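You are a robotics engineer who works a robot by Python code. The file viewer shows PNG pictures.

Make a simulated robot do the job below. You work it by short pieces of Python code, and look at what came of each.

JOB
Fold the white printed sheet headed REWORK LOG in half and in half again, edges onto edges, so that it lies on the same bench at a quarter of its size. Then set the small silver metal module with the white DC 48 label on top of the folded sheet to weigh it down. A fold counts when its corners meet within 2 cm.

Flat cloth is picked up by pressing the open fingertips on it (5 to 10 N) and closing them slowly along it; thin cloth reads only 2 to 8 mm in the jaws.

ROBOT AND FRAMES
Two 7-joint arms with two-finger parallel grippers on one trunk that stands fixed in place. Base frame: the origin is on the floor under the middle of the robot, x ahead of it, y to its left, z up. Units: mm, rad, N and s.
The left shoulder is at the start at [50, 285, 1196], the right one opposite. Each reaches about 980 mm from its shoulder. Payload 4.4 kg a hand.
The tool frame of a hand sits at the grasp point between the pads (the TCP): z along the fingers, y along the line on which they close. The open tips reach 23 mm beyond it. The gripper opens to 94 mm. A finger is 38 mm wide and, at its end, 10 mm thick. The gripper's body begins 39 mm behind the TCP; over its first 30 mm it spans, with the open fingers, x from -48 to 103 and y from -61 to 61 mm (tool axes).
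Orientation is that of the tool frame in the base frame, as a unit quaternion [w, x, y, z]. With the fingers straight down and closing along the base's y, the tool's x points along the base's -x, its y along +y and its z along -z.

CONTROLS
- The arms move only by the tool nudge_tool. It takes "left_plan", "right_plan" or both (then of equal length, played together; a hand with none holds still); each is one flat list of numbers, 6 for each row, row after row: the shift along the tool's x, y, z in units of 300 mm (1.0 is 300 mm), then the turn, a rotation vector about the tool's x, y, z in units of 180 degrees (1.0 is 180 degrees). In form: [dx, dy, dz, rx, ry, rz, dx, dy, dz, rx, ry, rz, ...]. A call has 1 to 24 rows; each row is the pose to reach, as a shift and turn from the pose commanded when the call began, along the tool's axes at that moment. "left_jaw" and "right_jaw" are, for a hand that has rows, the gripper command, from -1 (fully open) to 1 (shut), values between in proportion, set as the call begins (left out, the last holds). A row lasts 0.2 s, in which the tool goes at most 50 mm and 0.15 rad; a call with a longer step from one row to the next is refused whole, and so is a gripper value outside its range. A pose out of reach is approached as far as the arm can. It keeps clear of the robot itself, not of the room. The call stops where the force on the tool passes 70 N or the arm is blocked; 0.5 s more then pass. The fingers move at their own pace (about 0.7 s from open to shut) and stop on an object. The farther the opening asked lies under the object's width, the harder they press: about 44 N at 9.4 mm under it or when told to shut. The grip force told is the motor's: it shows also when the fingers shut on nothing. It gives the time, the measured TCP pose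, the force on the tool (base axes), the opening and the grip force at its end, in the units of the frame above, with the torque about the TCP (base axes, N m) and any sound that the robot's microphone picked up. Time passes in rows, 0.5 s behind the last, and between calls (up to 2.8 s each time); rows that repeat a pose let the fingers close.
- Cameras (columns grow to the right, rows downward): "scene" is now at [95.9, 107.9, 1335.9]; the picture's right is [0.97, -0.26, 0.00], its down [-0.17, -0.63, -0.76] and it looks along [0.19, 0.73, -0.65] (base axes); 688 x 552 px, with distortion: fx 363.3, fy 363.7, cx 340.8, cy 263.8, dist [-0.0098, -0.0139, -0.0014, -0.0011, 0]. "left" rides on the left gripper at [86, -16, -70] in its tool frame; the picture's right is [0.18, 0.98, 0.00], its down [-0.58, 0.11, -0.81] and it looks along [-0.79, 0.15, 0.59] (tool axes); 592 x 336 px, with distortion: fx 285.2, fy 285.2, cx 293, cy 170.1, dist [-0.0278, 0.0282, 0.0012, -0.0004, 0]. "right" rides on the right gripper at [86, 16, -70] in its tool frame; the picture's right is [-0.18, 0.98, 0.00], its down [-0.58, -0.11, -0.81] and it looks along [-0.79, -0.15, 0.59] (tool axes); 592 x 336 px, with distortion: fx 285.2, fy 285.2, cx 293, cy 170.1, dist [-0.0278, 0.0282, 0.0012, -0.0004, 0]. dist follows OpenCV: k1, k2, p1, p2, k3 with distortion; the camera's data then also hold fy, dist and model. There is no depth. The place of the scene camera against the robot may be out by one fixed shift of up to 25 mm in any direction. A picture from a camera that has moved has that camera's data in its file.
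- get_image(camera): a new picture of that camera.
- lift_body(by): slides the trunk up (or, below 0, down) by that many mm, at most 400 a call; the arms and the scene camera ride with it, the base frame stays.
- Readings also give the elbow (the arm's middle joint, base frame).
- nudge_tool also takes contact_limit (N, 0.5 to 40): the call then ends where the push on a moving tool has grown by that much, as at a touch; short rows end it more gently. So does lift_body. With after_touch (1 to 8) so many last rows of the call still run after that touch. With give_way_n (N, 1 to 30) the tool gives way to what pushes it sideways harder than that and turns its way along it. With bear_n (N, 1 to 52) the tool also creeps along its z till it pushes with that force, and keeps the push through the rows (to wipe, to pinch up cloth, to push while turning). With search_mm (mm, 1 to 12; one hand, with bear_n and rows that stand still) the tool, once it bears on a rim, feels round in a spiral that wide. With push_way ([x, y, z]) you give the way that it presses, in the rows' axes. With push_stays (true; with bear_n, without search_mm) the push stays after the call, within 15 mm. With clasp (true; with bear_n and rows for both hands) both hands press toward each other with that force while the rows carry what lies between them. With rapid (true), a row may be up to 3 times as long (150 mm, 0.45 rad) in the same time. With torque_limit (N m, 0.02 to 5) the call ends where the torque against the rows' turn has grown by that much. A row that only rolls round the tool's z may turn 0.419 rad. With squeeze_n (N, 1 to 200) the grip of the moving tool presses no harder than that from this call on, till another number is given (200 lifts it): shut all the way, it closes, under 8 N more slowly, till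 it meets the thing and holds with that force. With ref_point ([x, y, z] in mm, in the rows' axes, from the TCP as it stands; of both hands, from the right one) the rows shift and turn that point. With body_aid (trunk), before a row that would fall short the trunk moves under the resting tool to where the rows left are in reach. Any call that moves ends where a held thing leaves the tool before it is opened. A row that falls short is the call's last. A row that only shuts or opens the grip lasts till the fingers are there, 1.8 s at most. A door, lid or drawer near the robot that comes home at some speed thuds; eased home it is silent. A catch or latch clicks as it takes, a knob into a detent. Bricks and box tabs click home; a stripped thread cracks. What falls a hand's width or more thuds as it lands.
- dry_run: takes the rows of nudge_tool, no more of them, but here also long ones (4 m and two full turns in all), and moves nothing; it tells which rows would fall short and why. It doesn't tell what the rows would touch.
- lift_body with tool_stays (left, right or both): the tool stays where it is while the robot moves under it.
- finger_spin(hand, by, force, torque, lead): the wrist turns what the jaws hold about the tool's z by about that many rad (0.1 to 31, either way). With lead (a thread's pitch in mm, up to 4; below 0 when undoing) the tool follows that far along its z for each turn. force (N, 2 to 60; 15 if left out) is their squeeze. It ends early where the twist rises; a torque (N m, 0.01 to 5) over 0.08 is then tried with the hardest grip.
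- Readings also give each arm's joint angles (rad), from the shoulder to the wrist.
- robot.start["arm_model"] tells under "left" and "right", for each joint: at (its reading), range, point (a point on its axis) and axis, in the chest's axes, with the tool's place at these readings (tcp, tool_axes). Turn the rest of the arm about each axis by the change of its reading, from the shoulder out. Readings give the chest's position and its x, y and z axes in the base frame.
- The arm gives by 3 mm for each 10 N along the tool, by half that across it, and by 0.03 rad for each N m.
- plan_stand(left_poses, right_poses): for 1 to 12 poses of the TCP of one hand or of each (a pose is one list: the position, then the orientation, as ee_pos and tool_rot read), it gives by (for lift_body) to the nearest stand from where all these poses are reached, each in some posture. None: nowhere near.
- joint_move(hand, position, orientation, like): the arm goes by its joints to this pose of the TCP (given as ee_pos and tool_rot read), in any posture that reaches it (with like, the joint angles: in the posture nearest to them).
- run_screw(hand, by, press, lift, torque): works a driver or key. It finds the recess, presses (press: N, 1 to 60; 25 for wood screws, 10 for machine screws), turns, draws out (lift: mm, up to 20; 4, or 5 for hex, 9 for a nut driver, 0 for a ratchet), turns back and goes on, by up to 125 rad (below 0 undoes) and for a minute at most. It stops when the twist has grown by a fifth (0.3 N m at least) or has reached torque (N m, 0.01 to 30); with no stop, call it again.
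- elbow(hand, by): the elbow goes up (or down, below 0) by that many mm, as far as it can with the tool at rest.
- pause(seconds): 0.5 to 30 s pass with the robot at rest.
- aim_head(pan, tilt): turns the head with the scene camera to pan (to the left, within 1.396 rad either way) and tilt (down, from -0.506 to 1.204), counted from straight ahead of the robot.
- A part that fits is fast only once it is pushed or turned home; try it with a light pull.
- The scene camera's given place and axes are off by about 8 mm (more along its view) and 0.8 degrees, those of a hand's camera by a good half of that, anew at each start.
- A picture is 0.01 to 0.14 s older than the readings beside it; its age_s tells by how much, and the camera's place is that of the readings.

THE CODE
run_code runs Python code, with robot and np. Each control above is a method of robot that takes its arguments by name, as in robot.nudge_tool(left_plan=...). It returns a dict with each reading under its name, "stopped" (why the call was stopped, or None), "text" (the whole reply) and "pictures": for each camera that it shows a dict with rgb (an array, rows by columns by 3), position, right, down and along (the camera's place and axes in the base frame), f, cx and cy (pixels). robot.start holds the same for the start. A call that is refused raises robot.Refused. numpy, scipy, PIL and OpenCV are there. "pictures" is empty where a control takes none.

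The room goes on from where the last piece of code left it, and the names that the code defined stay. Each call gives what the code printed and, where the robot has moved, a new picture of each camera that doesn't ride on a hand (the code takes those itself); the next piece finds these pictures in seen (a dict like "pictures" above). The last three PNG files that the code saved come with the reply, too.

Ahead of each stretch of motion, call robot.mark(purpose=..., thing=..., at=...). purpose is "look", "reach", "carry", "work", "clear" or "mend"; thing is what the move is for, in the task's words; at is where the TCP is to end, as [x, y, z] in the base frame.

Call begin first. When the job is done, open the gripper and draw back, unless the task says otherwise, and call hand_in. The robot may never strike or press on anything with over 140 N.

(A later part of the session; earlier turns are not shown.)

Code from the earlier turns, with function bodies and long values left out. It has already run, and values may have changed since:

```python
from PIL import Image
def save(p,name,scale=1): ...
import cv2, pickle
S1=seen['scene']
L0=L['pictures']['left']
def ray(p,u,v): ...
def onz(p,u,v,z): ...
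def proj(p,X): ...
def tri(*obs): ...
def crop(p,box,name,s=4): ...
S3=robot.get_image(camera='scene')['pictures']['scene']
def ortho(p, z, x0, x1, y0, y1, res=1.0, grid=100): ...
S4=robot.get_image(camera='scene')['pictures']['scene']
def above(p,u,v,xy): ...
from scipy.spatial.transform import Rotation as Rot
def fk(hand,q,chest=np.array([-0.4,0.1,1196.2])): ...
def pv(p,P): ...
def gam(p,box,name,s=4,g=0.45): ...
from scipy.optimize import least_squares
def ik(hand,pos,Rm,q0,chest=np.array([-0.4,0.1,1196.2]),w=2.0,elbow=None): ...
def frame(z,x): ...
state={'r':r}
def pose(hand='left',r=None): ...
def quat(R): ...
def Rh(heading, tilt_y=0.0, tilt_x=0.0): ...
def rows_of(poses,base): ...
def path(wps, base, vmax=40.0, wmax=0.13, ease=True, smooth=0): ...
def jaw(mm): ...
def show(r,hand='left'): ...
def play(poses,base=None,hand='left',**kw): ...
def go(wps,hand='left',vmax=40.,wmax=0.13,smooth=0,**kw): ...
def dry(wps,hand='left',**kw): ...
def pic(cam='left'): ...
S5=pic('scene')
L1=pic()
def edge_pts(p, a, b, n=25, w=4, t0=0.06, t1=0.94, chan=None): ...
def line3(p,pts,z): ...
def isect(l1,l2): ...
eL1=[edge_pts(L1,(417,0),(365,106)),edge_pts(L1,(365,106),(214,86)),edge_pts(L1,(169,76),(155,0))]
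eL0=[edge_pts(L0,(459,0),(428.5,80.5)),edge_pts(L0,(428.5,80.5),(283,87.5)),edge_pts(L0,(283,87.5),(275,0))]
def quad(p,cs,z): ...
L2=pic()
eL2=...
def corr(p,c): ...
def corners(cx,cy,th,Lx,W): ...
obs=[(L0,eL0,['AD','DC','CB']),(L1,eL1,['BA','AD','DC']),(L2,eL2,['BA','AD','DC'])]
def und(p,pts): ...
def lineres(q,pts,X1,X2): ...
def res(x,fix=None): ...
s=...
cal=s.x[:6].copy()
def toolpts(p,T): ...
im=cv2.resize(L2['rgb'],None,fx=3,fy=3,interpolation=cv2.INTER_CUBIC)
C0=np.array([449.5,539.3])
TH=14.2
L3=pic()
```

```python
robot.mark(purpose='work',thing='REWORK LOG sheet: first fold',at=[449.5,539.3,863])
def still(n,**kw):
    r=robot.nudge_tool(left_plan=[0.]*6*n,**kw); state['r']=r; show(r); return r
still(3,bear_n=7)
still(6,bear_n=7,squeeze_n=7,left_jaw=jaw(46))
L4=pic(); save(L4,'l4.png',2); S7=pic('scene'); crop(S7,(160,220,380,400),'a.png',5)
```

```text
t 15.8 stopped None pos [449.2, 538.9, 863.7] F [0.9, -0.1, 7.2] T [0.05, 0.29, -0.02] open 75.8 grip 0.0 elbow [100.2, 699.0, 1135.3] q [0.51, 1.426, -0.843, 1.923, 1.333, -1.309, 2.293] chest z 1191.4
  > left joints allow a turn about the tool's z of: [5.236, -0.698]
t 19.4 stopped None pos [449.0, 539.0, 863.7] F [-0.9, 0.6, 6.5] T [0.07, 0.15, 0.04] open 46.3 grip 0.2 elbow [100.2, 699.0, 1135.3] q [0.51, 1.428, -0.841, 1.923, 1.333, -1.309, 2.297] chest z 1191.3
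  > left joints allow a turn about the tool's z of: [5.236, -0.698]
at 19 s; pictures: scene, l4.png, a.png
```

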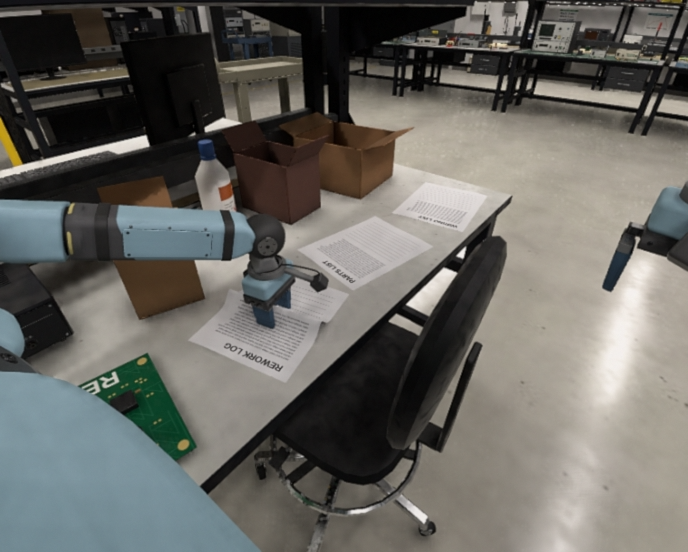

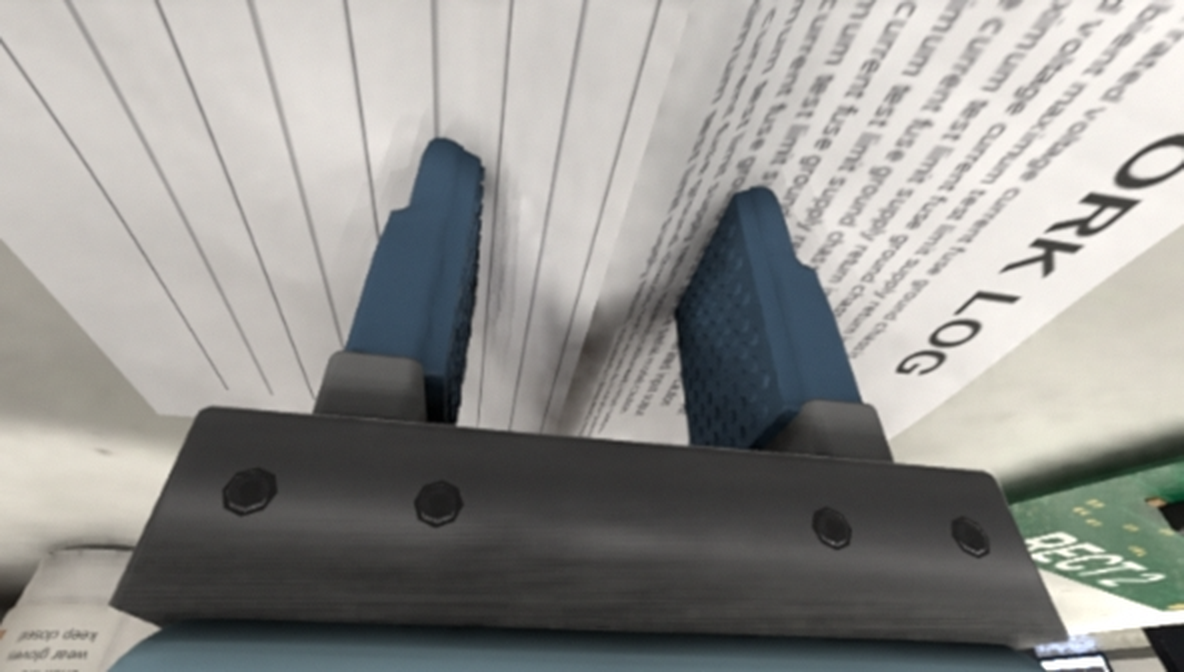

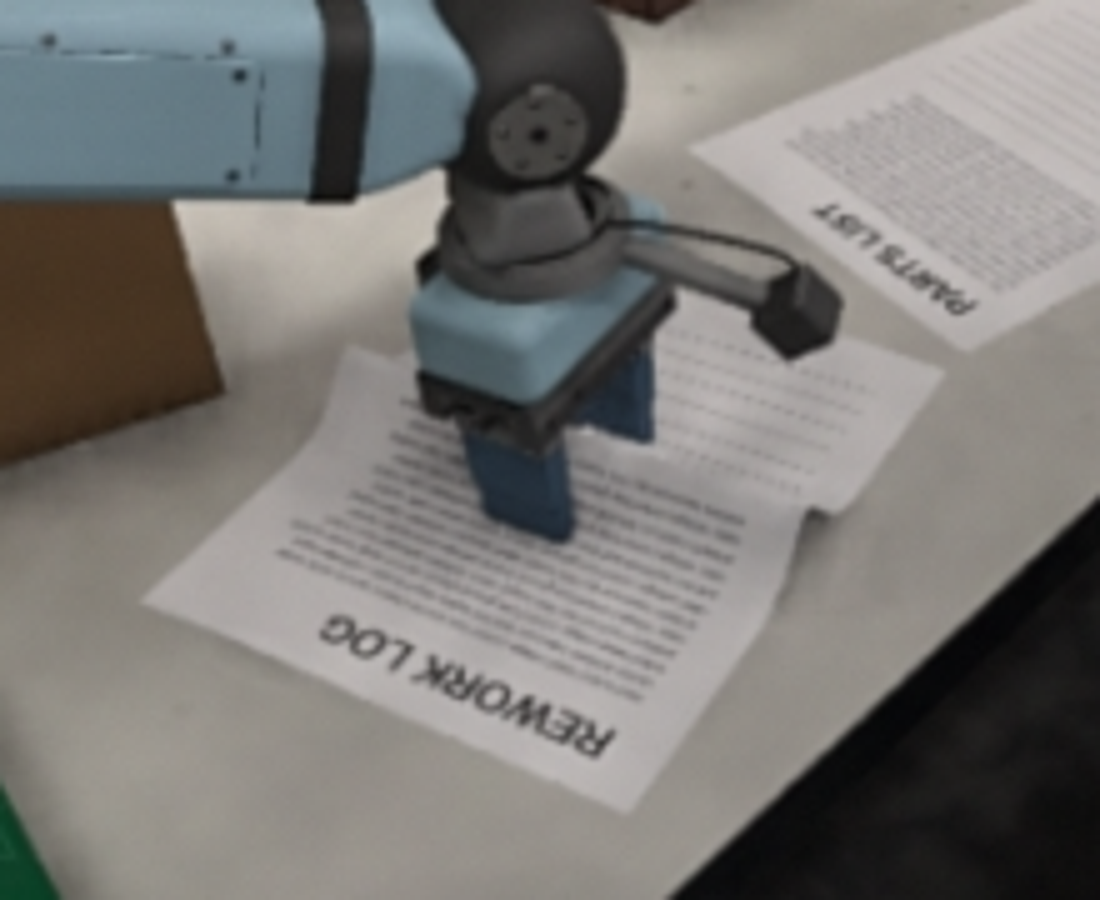

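```python
still(8,bear_n=7,squeeze_n=7,left_jaw=1)
L5=pic(); save(L5,'l5.png',2); S8=pic('scene'); crop(S8,(160,220,380,400),'a.png',5)
```

```text
t 24.1 stopped None pos [449.2, 539.0, 863.7] F [0.6, 0.2, 8.2] T [-0.03, 0.04, 0.03] open 1.7 grip 20.1 elbow [100.2, 699.0, 1135.3] q [0.506, 1.428, -0.84, 1.923, 1.33, -1.306, 2.302] chest z 1191.2
  > left joints allow a turn about the tool's z of: [5.236, -0.698]
at 24 s; pictures: scene, l5.png, a.png
```

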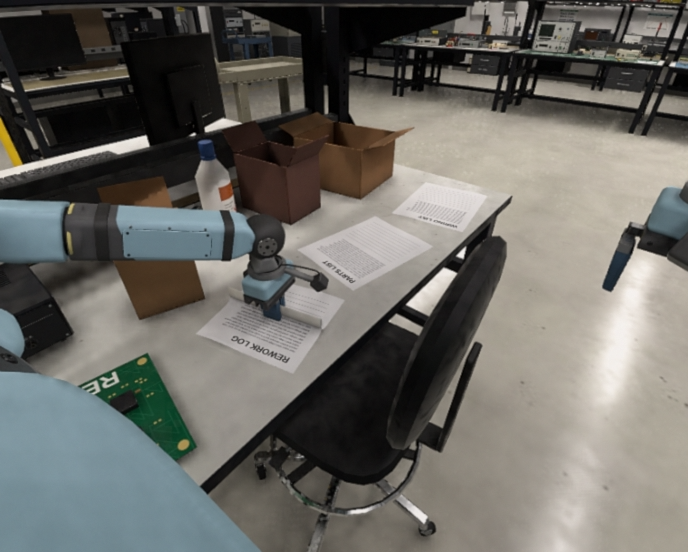

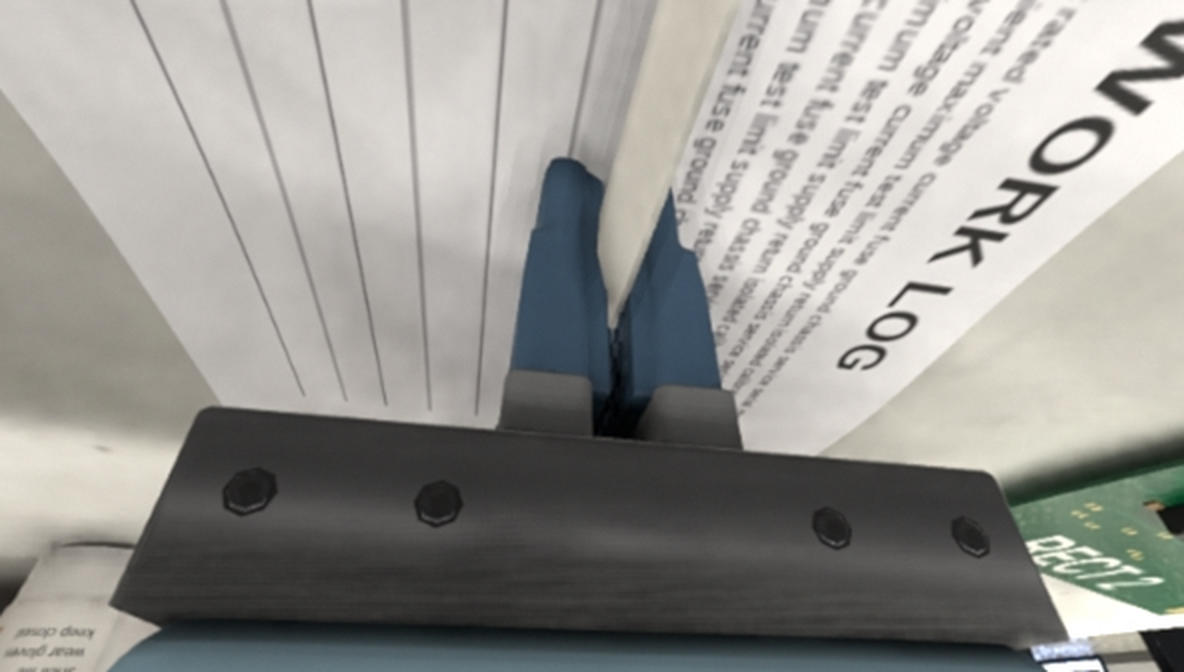

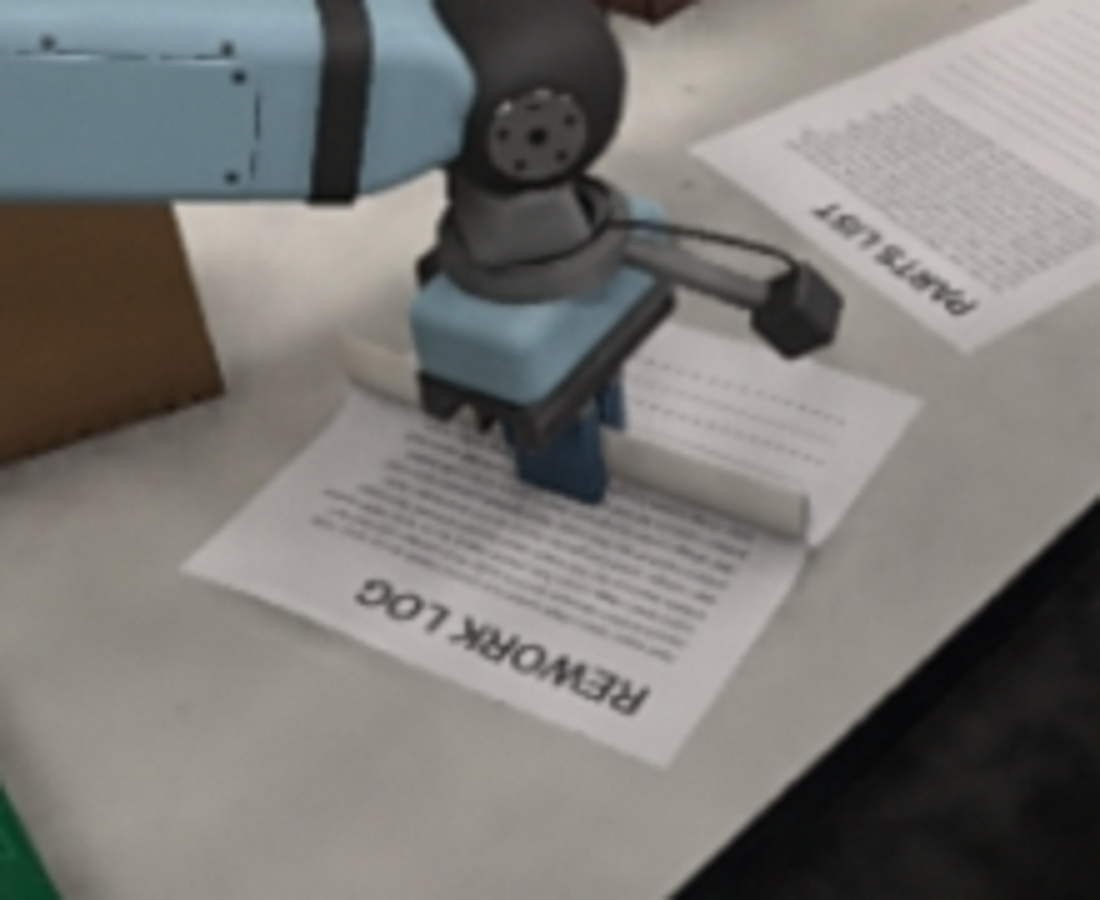

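```python
robot.mark(purpose='work',thing='REWORK LOG sheet: first fold',at=[449.5,539.3,985])
go([(np.r_[C0,985.],Rh(90+TH))],vmax=12)
L6=pic(); save(L6,'l6.png',2); S9=pic('scene'); crop(S9,(160,200,380,380),'a.png',5)
```

```text
t 26.7 stopped None pos [450.2, 540.1, 981.6] F [1.3, 0.6, 0.4] T [0.0, -0.02, -0.03] open 1.7 grip 20.2 elbow [86.1, 704.5, 1167.5] q [0.623, 1.508, -0.714, 1.997, 1.491, -1.51, 2.285] chest z 1191.1
  > left joints allow a turn about the tool's z of: [5.236, -0.698]
at 27 s; pictures: scene, l6.png, a.png
```

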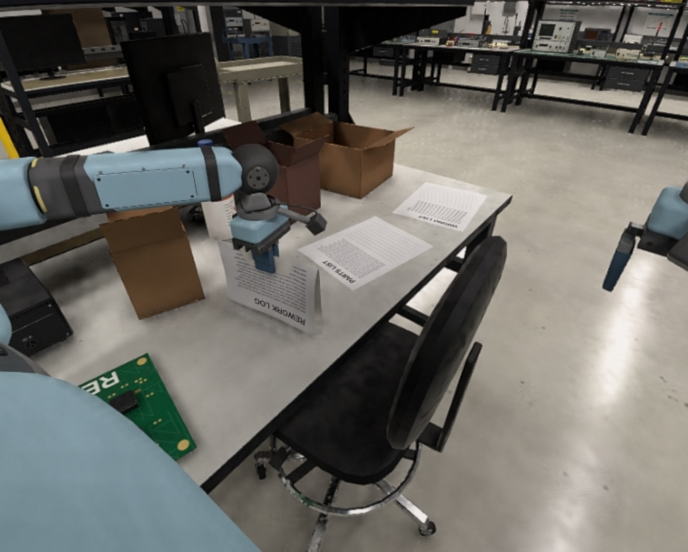

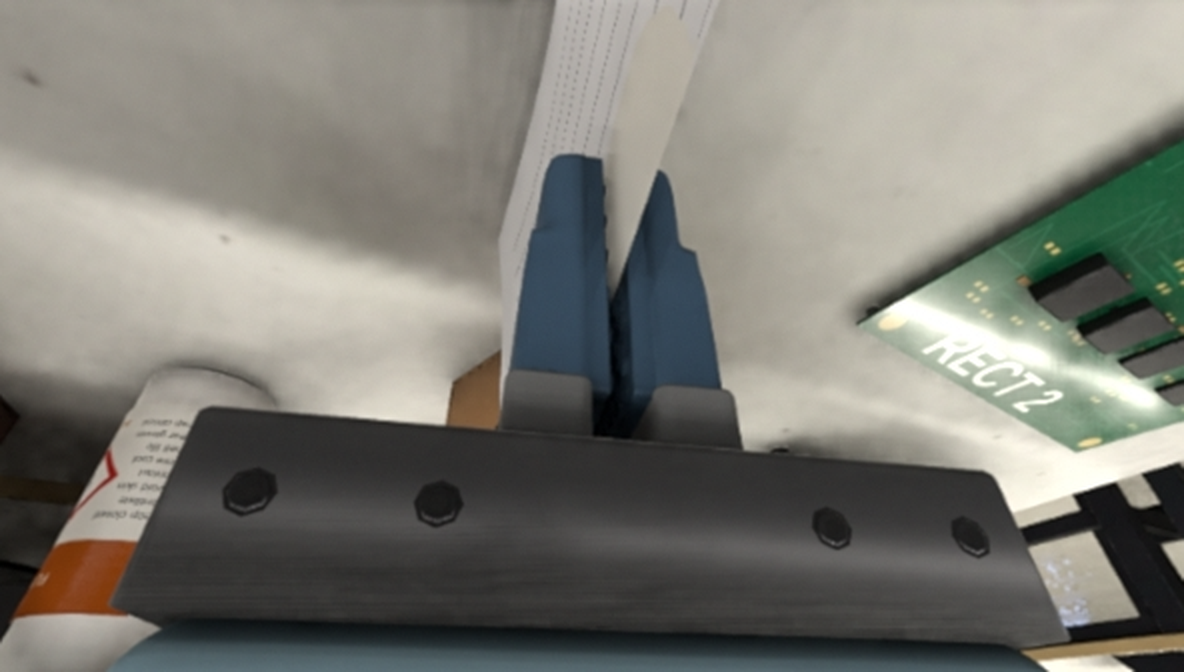

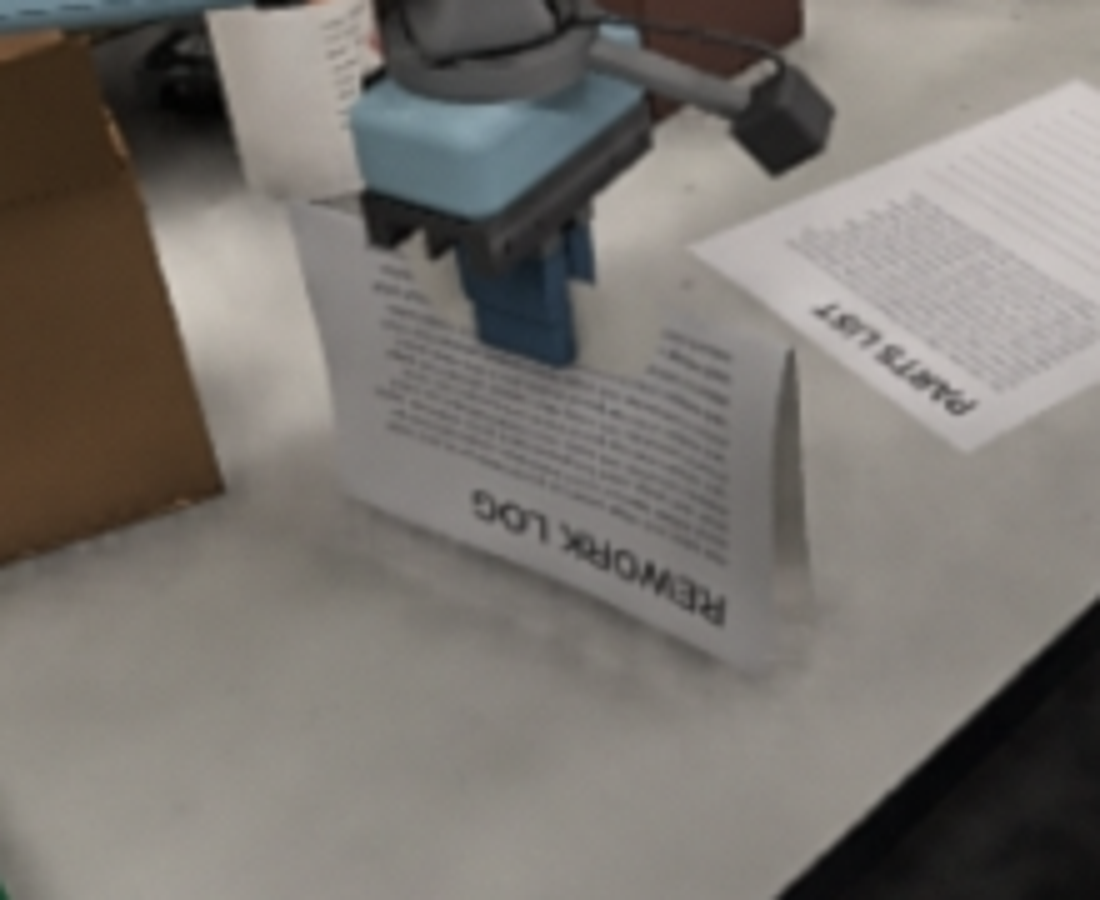

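```python
ZB=840.5
U=np.array([np.cos(np.radians(TH)),np.sin(np.radians(TH)),0]); V=np.array([-U[1],U[0],0]); Z=np.array([0,0,1.])
def tip(P,R): return (np.array(P,float)-23*R[:,2],R)
def W1(u,h,t): return tip(np.r_[C0,ZB]+u*U+h*Z,Rh(90+TH,tilt_x=t))
wps=[W1(18,112,24),W1(18,92,40),W1(-6,62,45),W1(-32,34,45),W1(-50,17,45)]
dry(wps)
q=np.array(state['r']['left_joint angles'])
for p,R in wps:
    q,e=ik('left',p,R,q); print(q,e,fk('left',q)[2][3])
robot.mark(purpose='work',thing='REWORK LOG sheet: first fold',at=[float(x) for x in wps[-1][0]])
go(wps,vmax=14,wmax=0.1,smooth=1,left_jaw=1,squeeze_n=44)
L7=pic(); save(L7,'l7.png',2); S10=pic('scene'); crop(S10,(140,220,360,400),'a.png',5)
```

```text
every row is in reach
[ 0.58  1.65 -0.83  2.15  1.16 -1.04  2.48] 0.019461761847910385 [  49.98  704.86 1220.31]
[ 0.56  1.71 -0.99  2.23  0.66 -0.8   2.84] 0.027416482183641715 [  37.78  703.51 1235.91]
[ 1.19  1.7  -1.72  2.27  0.37 -0.79  2.98] 0.21269822843184022 [  15.13  704.01 1206.71]
[ 1.66  1.75 -2.26  2.29  0.26 -0.8   2.98] 0.10135349698595185 [  -8.18  701.17 1177.93]
[ 1.82  1.79 -2.46  2.3   0.19 -0.8   2.98] 0.02611442613682838 [ -24.73  697.48 1161.54]
t 31.0 stopped None pos [385.8, 521.8, 873.6] F [-0.1, -0.4, -0.2] T [-0.03, 0.02, 0.0] open 1.7 grip 19.9 elbow [-15.3, 700.9, 1172.9] q [1.414, 1.768, -2.035, 2.339, 0.243, -0.799, 3.03] chest z 1171.8
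  > left joints allow a turn about the tool's z of: [6.283, 0.0]
at 31 s; pictures: scene, l7.png, a.png
```

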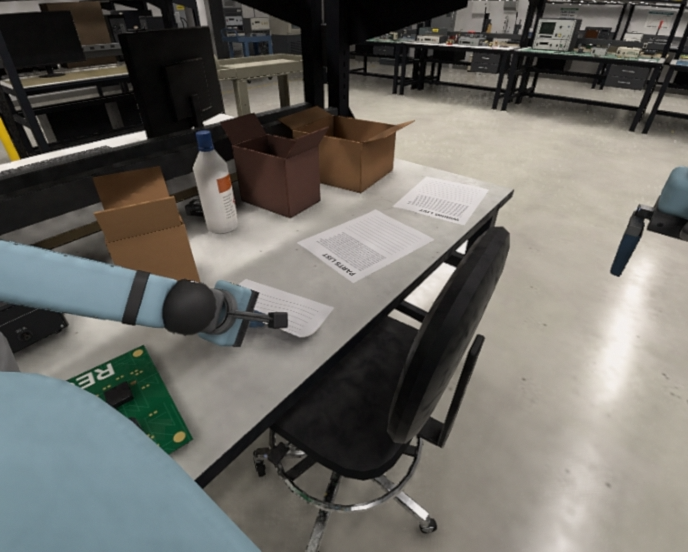

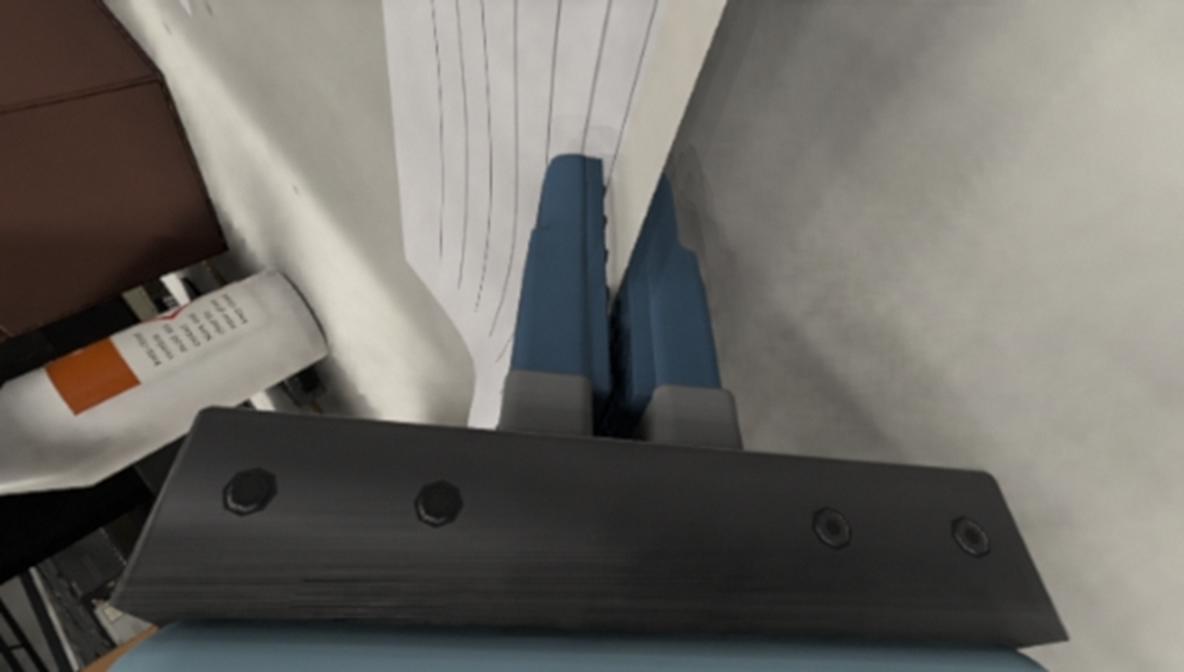

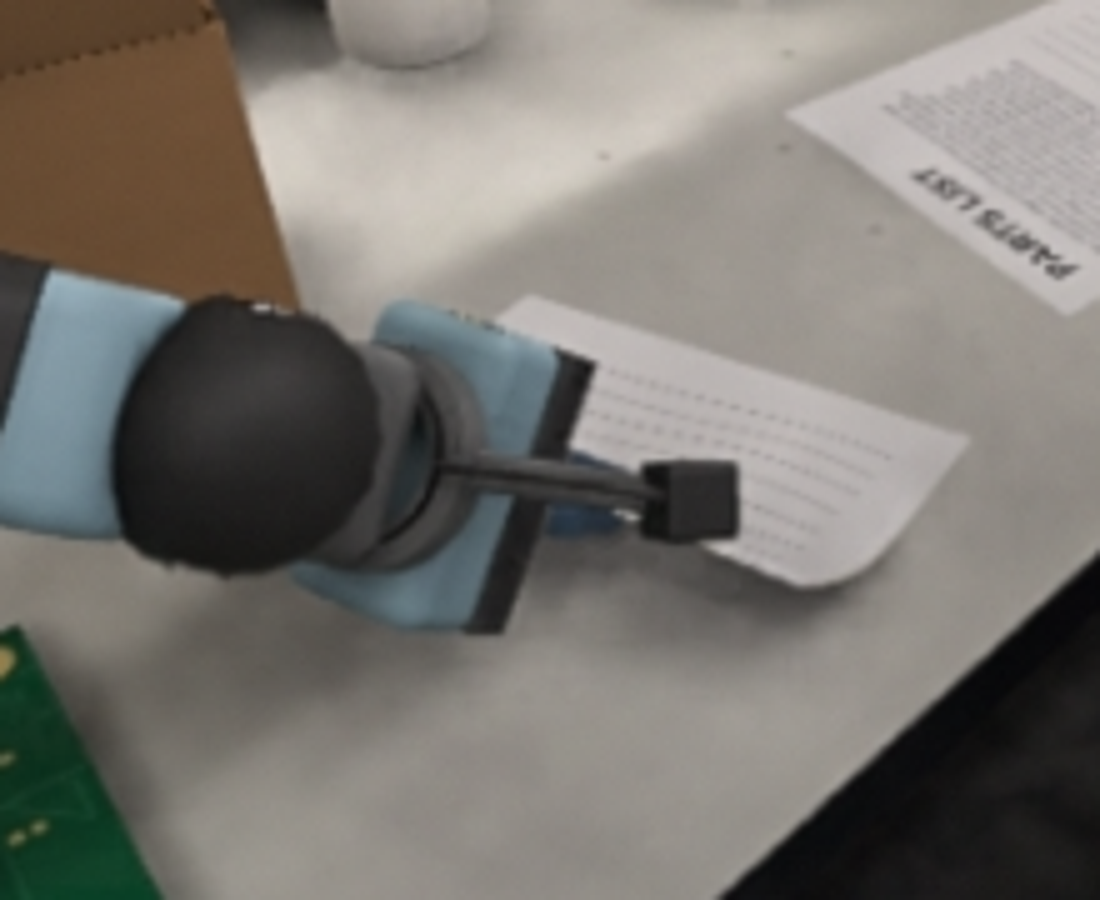

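```python
robot.mark(purpose='clear',thing='REWORK LOG sheet',at=[float(x) for x in W1(-88,26,45)[0]])
base=pose()
ps=[base]*2+path([W1(-88,26,45)],base,vmax=9)
play(ps,base,left_jaw=jaw(15))
L8=pic(); save(L8,'l8.png',2); S11=pic('scene'); crop(S11,(140,220,360,400),'a.png',5)
```

```text
t 33.1 stopped None pos [348.8, 514.2, 883.7] F [0.4, -0.4, 1.3] T [0.03, 0.01, 0.0] open 15.0 grip 0.2 elbow [-55.9, 688.9, 1177.6] q [1.407, 1.862, -2.065, 2.426, 0.183, -0.806, 3.026] chest z 1171.7
  > left joints allow a turn about the tool's z of: [6.283, -0.524]
at 33 s; pictures: scene, l8.png, a.png
```

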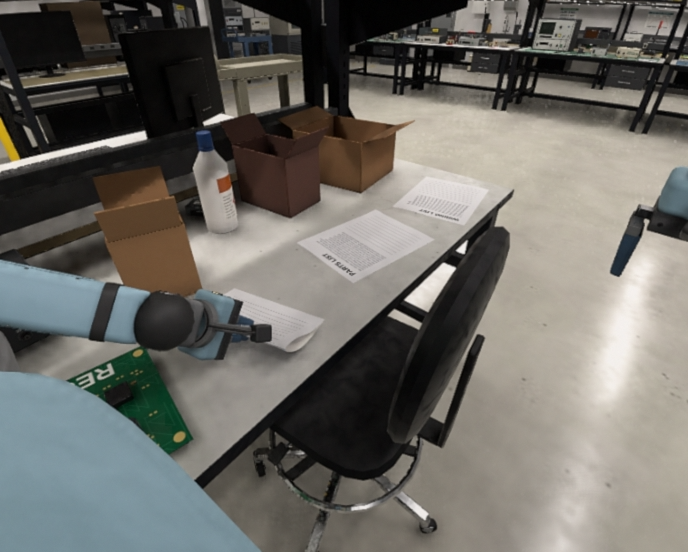

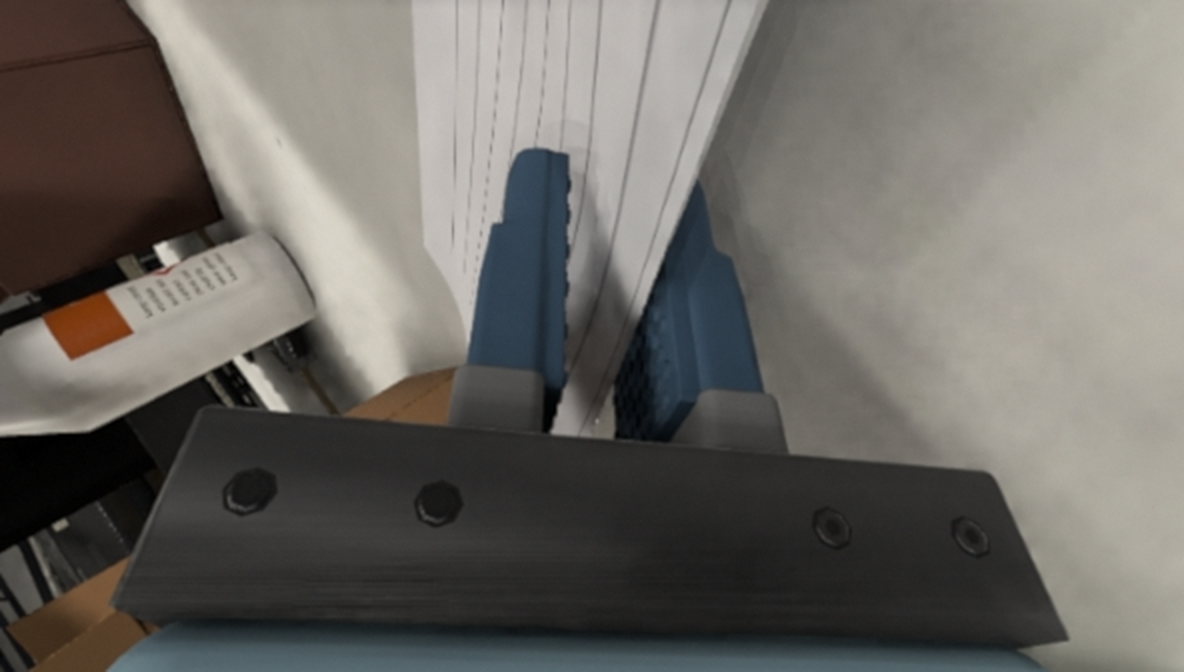

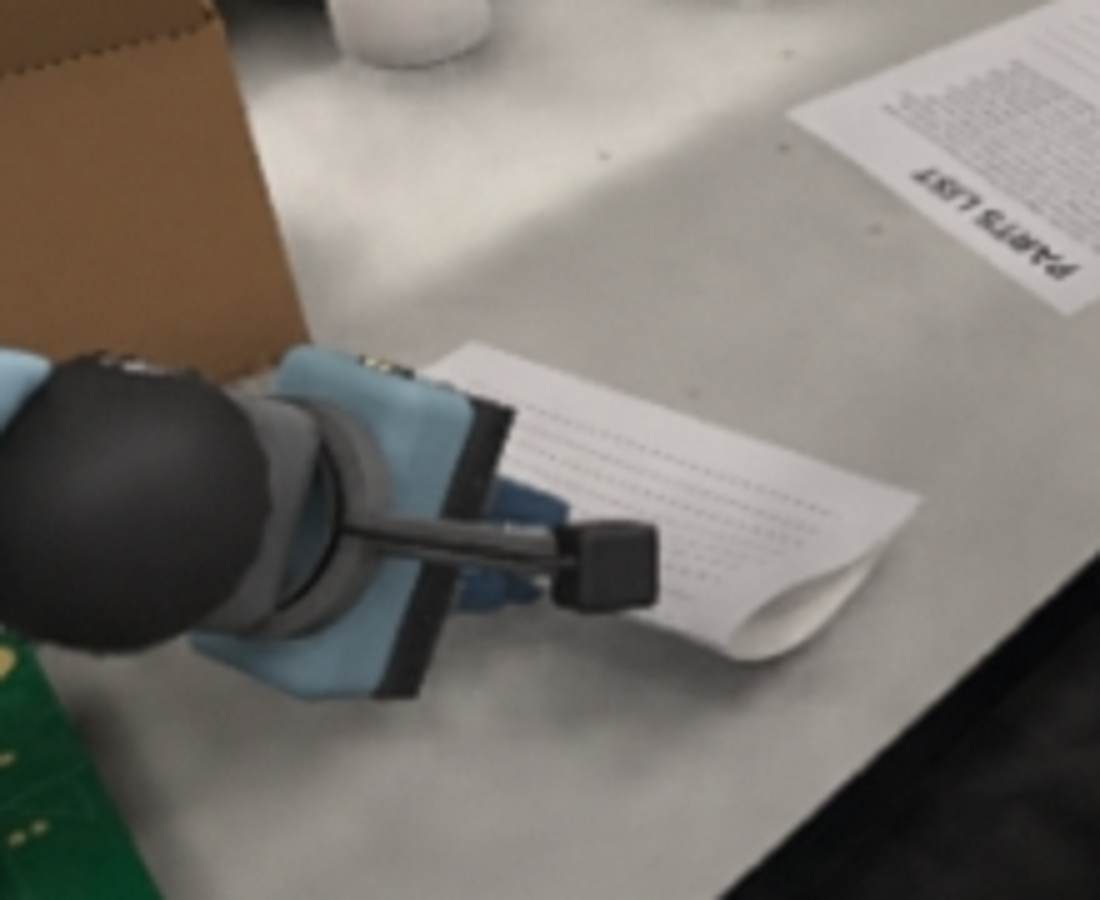

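```python
wps=[W1(-97,34,32),W1(-106,48,12),W1(-106,85,0)]
robot.mark(purpose='clear',thing='REWORK LOG sheet',at=[float(x) for x in wps[-1][0]])
base=pose()
ps=[base]+path(wps,base,vmax=18,wmax=0.11,smooth=1)
play(ps,base,left_jaw=jaw(46))
L9=pic(); save(L9,'l9.png',2); S12=pic('scene'); crop(S12,(140,220,360,400),'a.png',5)
```

```text
t 36.0 stopped None pos [346.5, 515.0, 948.9] F [-0.2, 0.8, 0.6] T [0.03, 0.02, 0.0] open 45.6 grip 0.1 elbow [-1.7, 701.1, 1178.9] q [1.426, 1.747, -1.623, 2.279, 1.466, -1.398, 2.354] chest z 1172.4
  > left joints allow a turn about the tool's z of: [5.236, -0.524]
at 36 s; pictures: scene, l9.png, a.png
```

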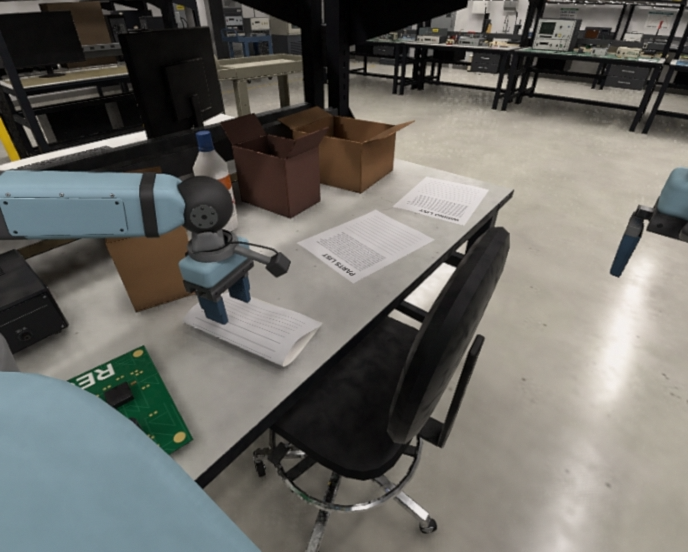

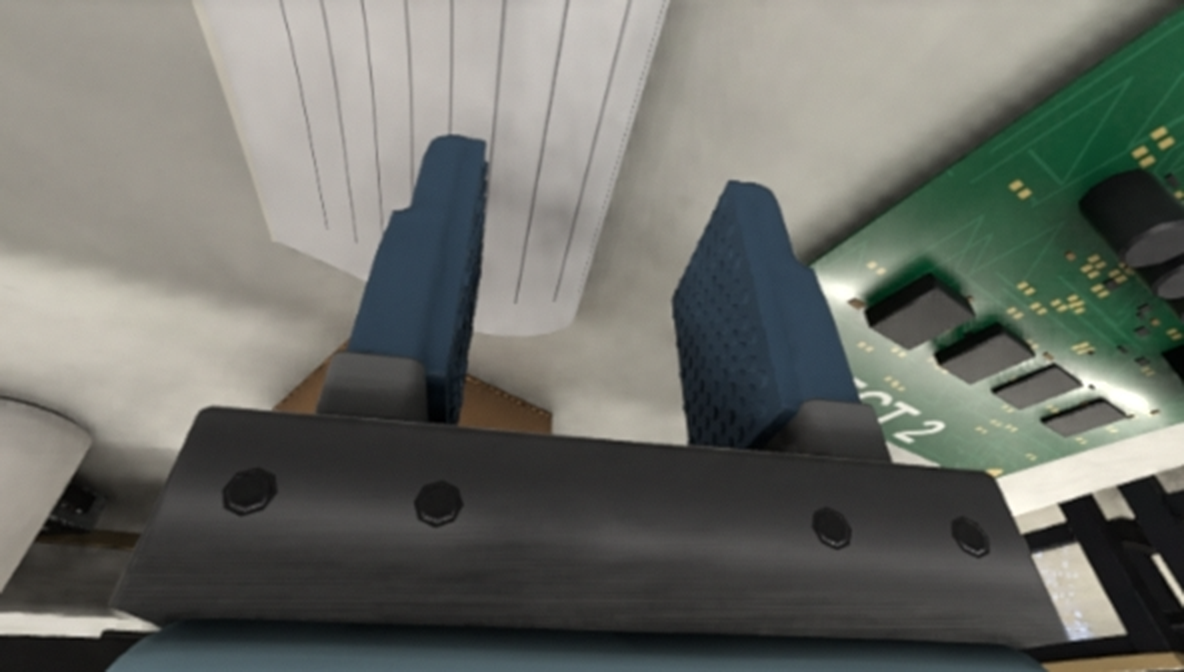

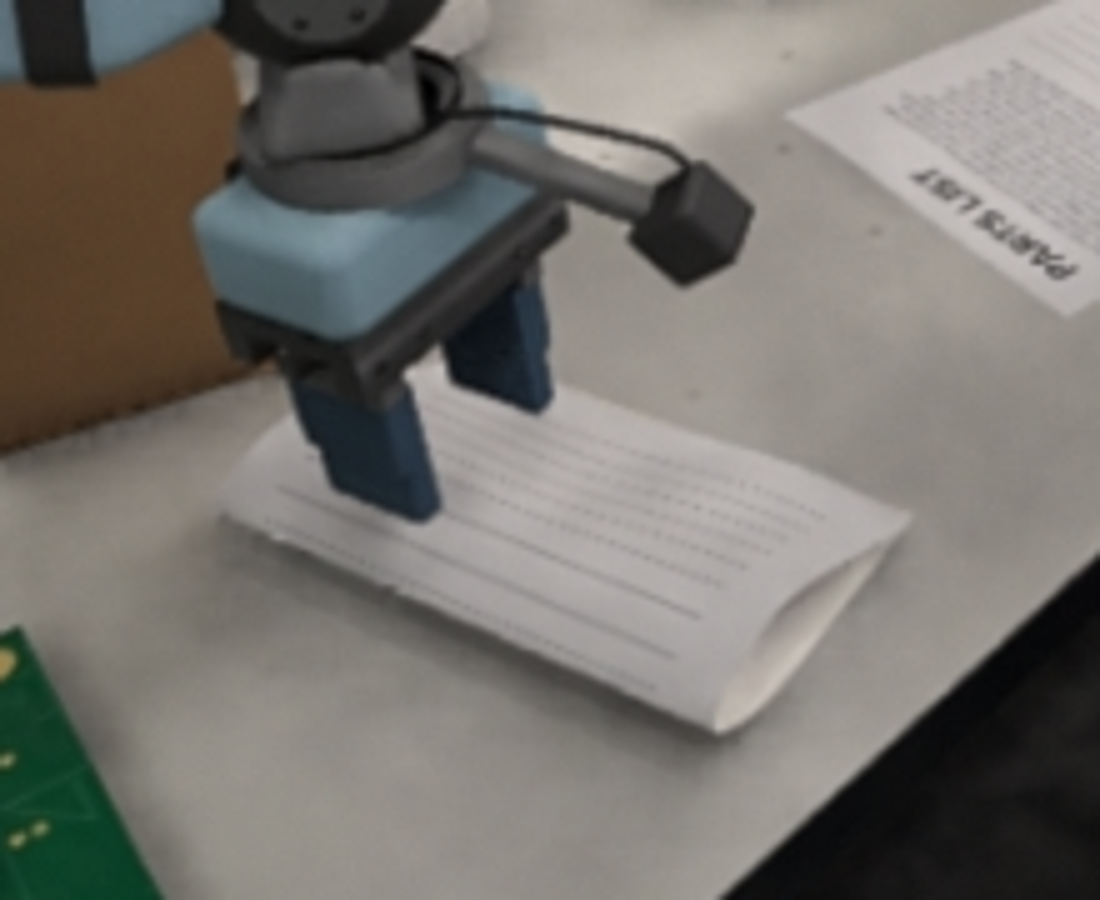

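```python
P=np.r_[C0,ZB]-100*U+135*Z
robot.mark(purpose='reach',thing='REWORK LOG sheet: second fold',at=[float(x) for x in P])
go([(P,Rh(TH))],wmax=0.14,left_jaw=jaw(76))
L10=pic(); save(L10,'l10.png',2); S13=pic('scene'); crop(S13,(140,220,360,400),'a.png',5)
```

```text
t 39.0 stopped None pos [350.5, 514.5, 973.9] F [0.3, -0.5, -0.6] T [0.0, 0.02, 0.06] open 75.6 grip 0.0 elbow [3.1, 701.0, 1184.4] q [1.358, 1.737, -1.484, 2.279, 1.513, -1.457, 0.796] chest z 1172.4
  > left joints allow a turn about the tool's z of: [3.665, -2.094]
at 39 s; pictures: scene, l10.png, a.png
```

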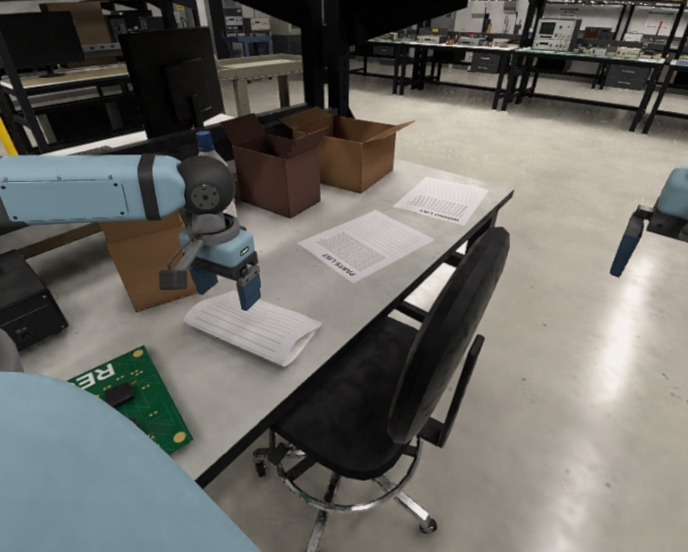

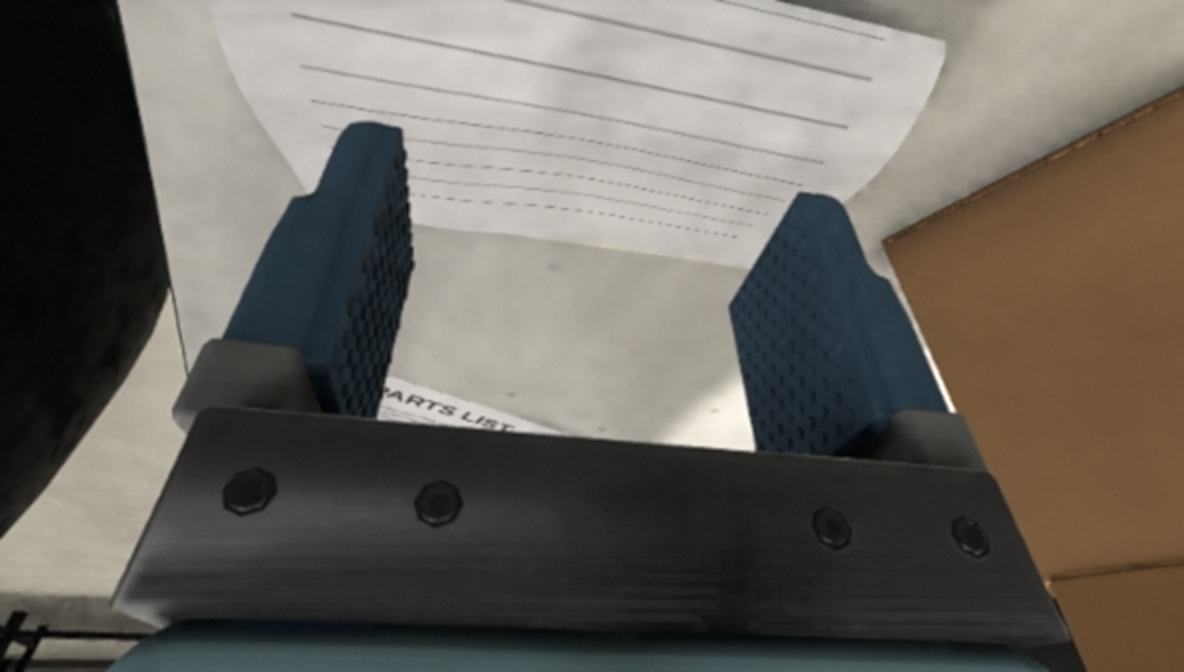

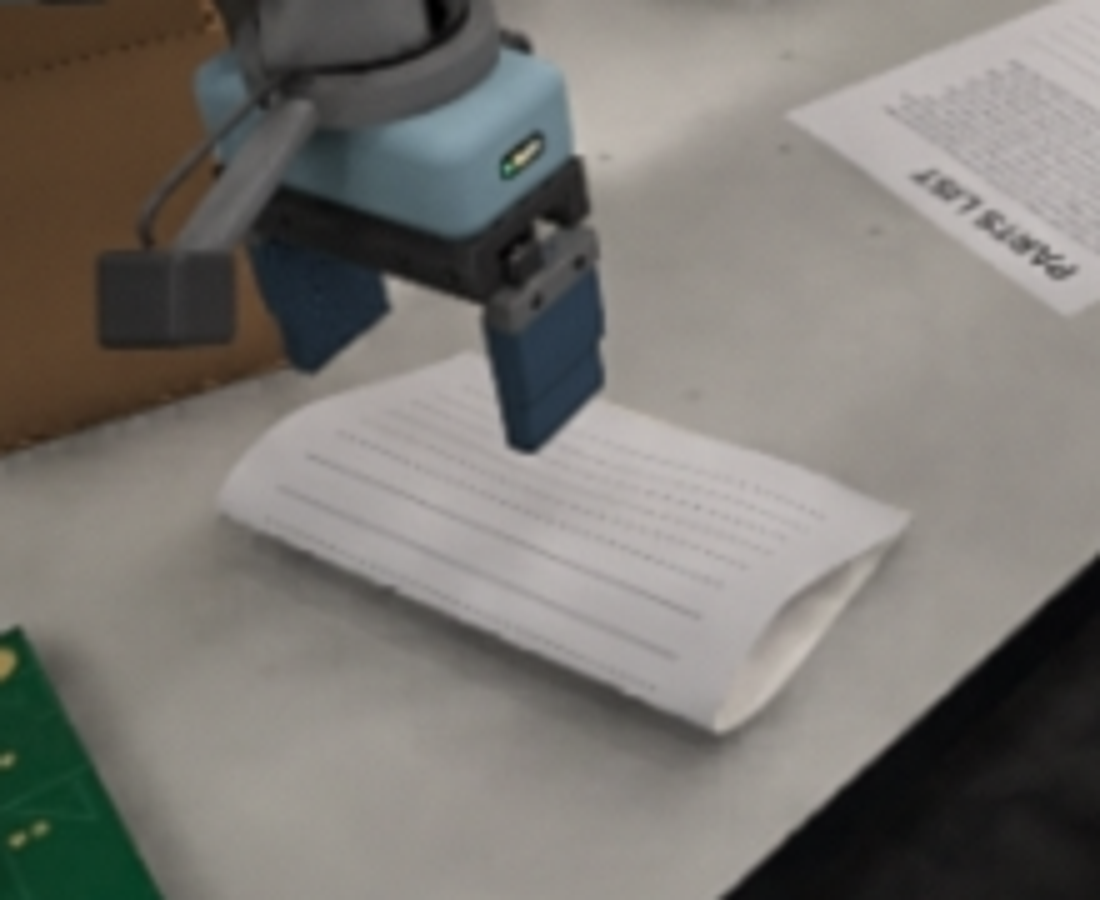

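```python
K0=corners(449.5,539.4,np.radians(14.2),279.4,215.9)
def scorr(p,c):
    q=dict(p); M=np.c_[p['right'],p['down'],p['along']]; dR=Rot.from_rotvec(M@c[3:6]).as_matrix()
    q['position']=p['position']+c[:3]+M@c[6:9]
    for k in ('right','down','along'): q[k]=dR@p[k]
    return q
sobs=[]
for p,cs in ((S1,[(90,352.5),(207.5,375.5),(268,265),(177.5,252.5)]),(S3,[(157,312),(258.5,348),(325,248.5),(242,228.5)]),(S5,[(183,345),(279,389),(351,290),(269,266)])):
    sobs.append((p,[edge_pts(p,cs[i],cs[(i+1)%4],w=3) for i in range(4)],['AB','BC','CD','DA']))
sobs.append((S4,[edge_pts(S4,(259.5,502),(300,548),w=3),edge_pts(S4,(385,548),(444,468),w=3),edge_pts(S4,(444,468),(358,421),w=3),edge_pts(S4,(358,421),(259.5,502),w=3)],['AB','BC','CD','DA']))
# fingertip points (outer corners) seen in scene pictures
def cp(x,y,box=(140,220),s=5): return (box[0]+(x+.5)/s-.5,box[1]+(y+.5)/s-.5)
fobs=[(S13,toolpts(L10,[[17,-46,23]])[0],cp(528,456)),(S13,toolpts(L10,[[-17,-46,23]])[0],cp(603,386)),(S12,toolpts(L9,[[17,31,23]])[0],cp(424,522)),(S12,toolpts(L9,[[-17,31,23]])[0],cp(331,486))]
def sres(c):
    out=[c[:3]/15,c[3:6]/0.01,c[6:9]/6]
    for p,es,names in sobs:
        q=scorr(p,c)
        for e,nm in zip(es,names): out.append(lineres(q,e,np.r_[K0[nm[0]],841],np.r_[K0[nm[1]],841])/2.0)
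    for p,X,uv in fobs: out.append((proj(scorr(p,c),X)[0]-uv)/1.0)
    return np.concatenate(out)
s=least_squares(sres,np.zeros(9),loss='soft_l1',x_scale=[1,1,1,.002,.002,.002,1,1,1]); scal=s.x; print(scal[:3],np.degrees(scal[3:6]),scal[6:],s.cost,s.fun[-8:])
cal=cal*0.6
SC=lambda p:scorr(p,scal); LC=lambda p:corr(p,cal)
def uv(X): d=np.array(X)-np.r_[C0,ZB]; return np.array([d@U,d@V,d[2]]).round(1)
X,e=tri((SC(S13),*cp(217,512)),(LC(L10),472.5,21),(LC(L9),287,161)); print('fold far end',uv(X),e)
X,e=tri((SC(S13),*cp(468,352)),(LC(L9),135.5,119.5)); print('far corner',uv(X),e)
print('far corner',uv(onz(LC(L9),135.5,119.5,843)),uv(onz(SC(S13),*cp(468,352),843)),'near corner',uv(onz(SC(S13),*cp(912,513),843)),'near fold end',uv(onz(SC(S13),*cp(718,733),X[2]*0+855)))
for z in (845,860,875):
    print(z,[uv(onz(LC(L10),a/2,b/2,z)) for a,b in [(212,3),(240,90),(305,188),(945,43),(905,140),(850,198),(415,226),(745,266)]])
Image.fromarray(ortho(SC(S13),843,250,650,340,740,0.4,50)).save('a.png')
```

```text
[-16.51  13.38   2.35] [ 0.17 -0.29  0.03] [-8.76  3.39 -6.42] 17.438440610920665 [-0.53 -0.23 -1.93  0.58 -0.2  -0.42  1.7   0.14]
fold far end [-120.4  111.3   21.6] [array([-0.6, -0.7]), array([-1.1, -1.2]), array([-0.2, -0.8])]
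far corner [ 13.4 111.2  -4.3] [array([0. , 0.1]), array([-0.1,  0.2])]
far corner [  9.5 103.8   2.5] [  7.6 105.    2.5] near corner [   5.2 -107.2    2.5] near fold end [-120.3 -104.9   14.5]
845 [array([ -80.3, -120.2,    4.5]), array([ -49.8, -120.3,    4.5]), array([  -6.5, -106. ,    4.5]), array([-113.3,  125. ,    4.5]), array([-76. , 135.9,   4.5]), array([-44.8, 130.5,   4.5]), array([  7.6, -60.1,   4.5]), array([  5.1, 102.1,   4.5])]
860 [array([ -88.3, -112.4,   19.5]), array([ -60.1, -112.6,   19.5]), array([-20.1, -99.3,  19.5]), array([-118.8,  114.3,   19.5]), array([-84.3, 124.4,  19.5]), array([-55.5, 119.3,  19.5]), array([ -7. , -56.9,  19.5]), array([-9.4, 93.1, 19.5])]
875 [array([ -96.3, -104.6,   34.5]), array([ -70.4, -104.8,   34.5]), array([-33.7, -92.6,  34.5]), array([-124.3,  103.6,   34.5]), array([-92.7, 112.8,  34.5]), array([-66.1, 108.2,  34.5]), array([-21.7, -53.6,  34.5]), array([-23.8,  84.1,  34.5])]
at 39 s; pictures: a.png
```

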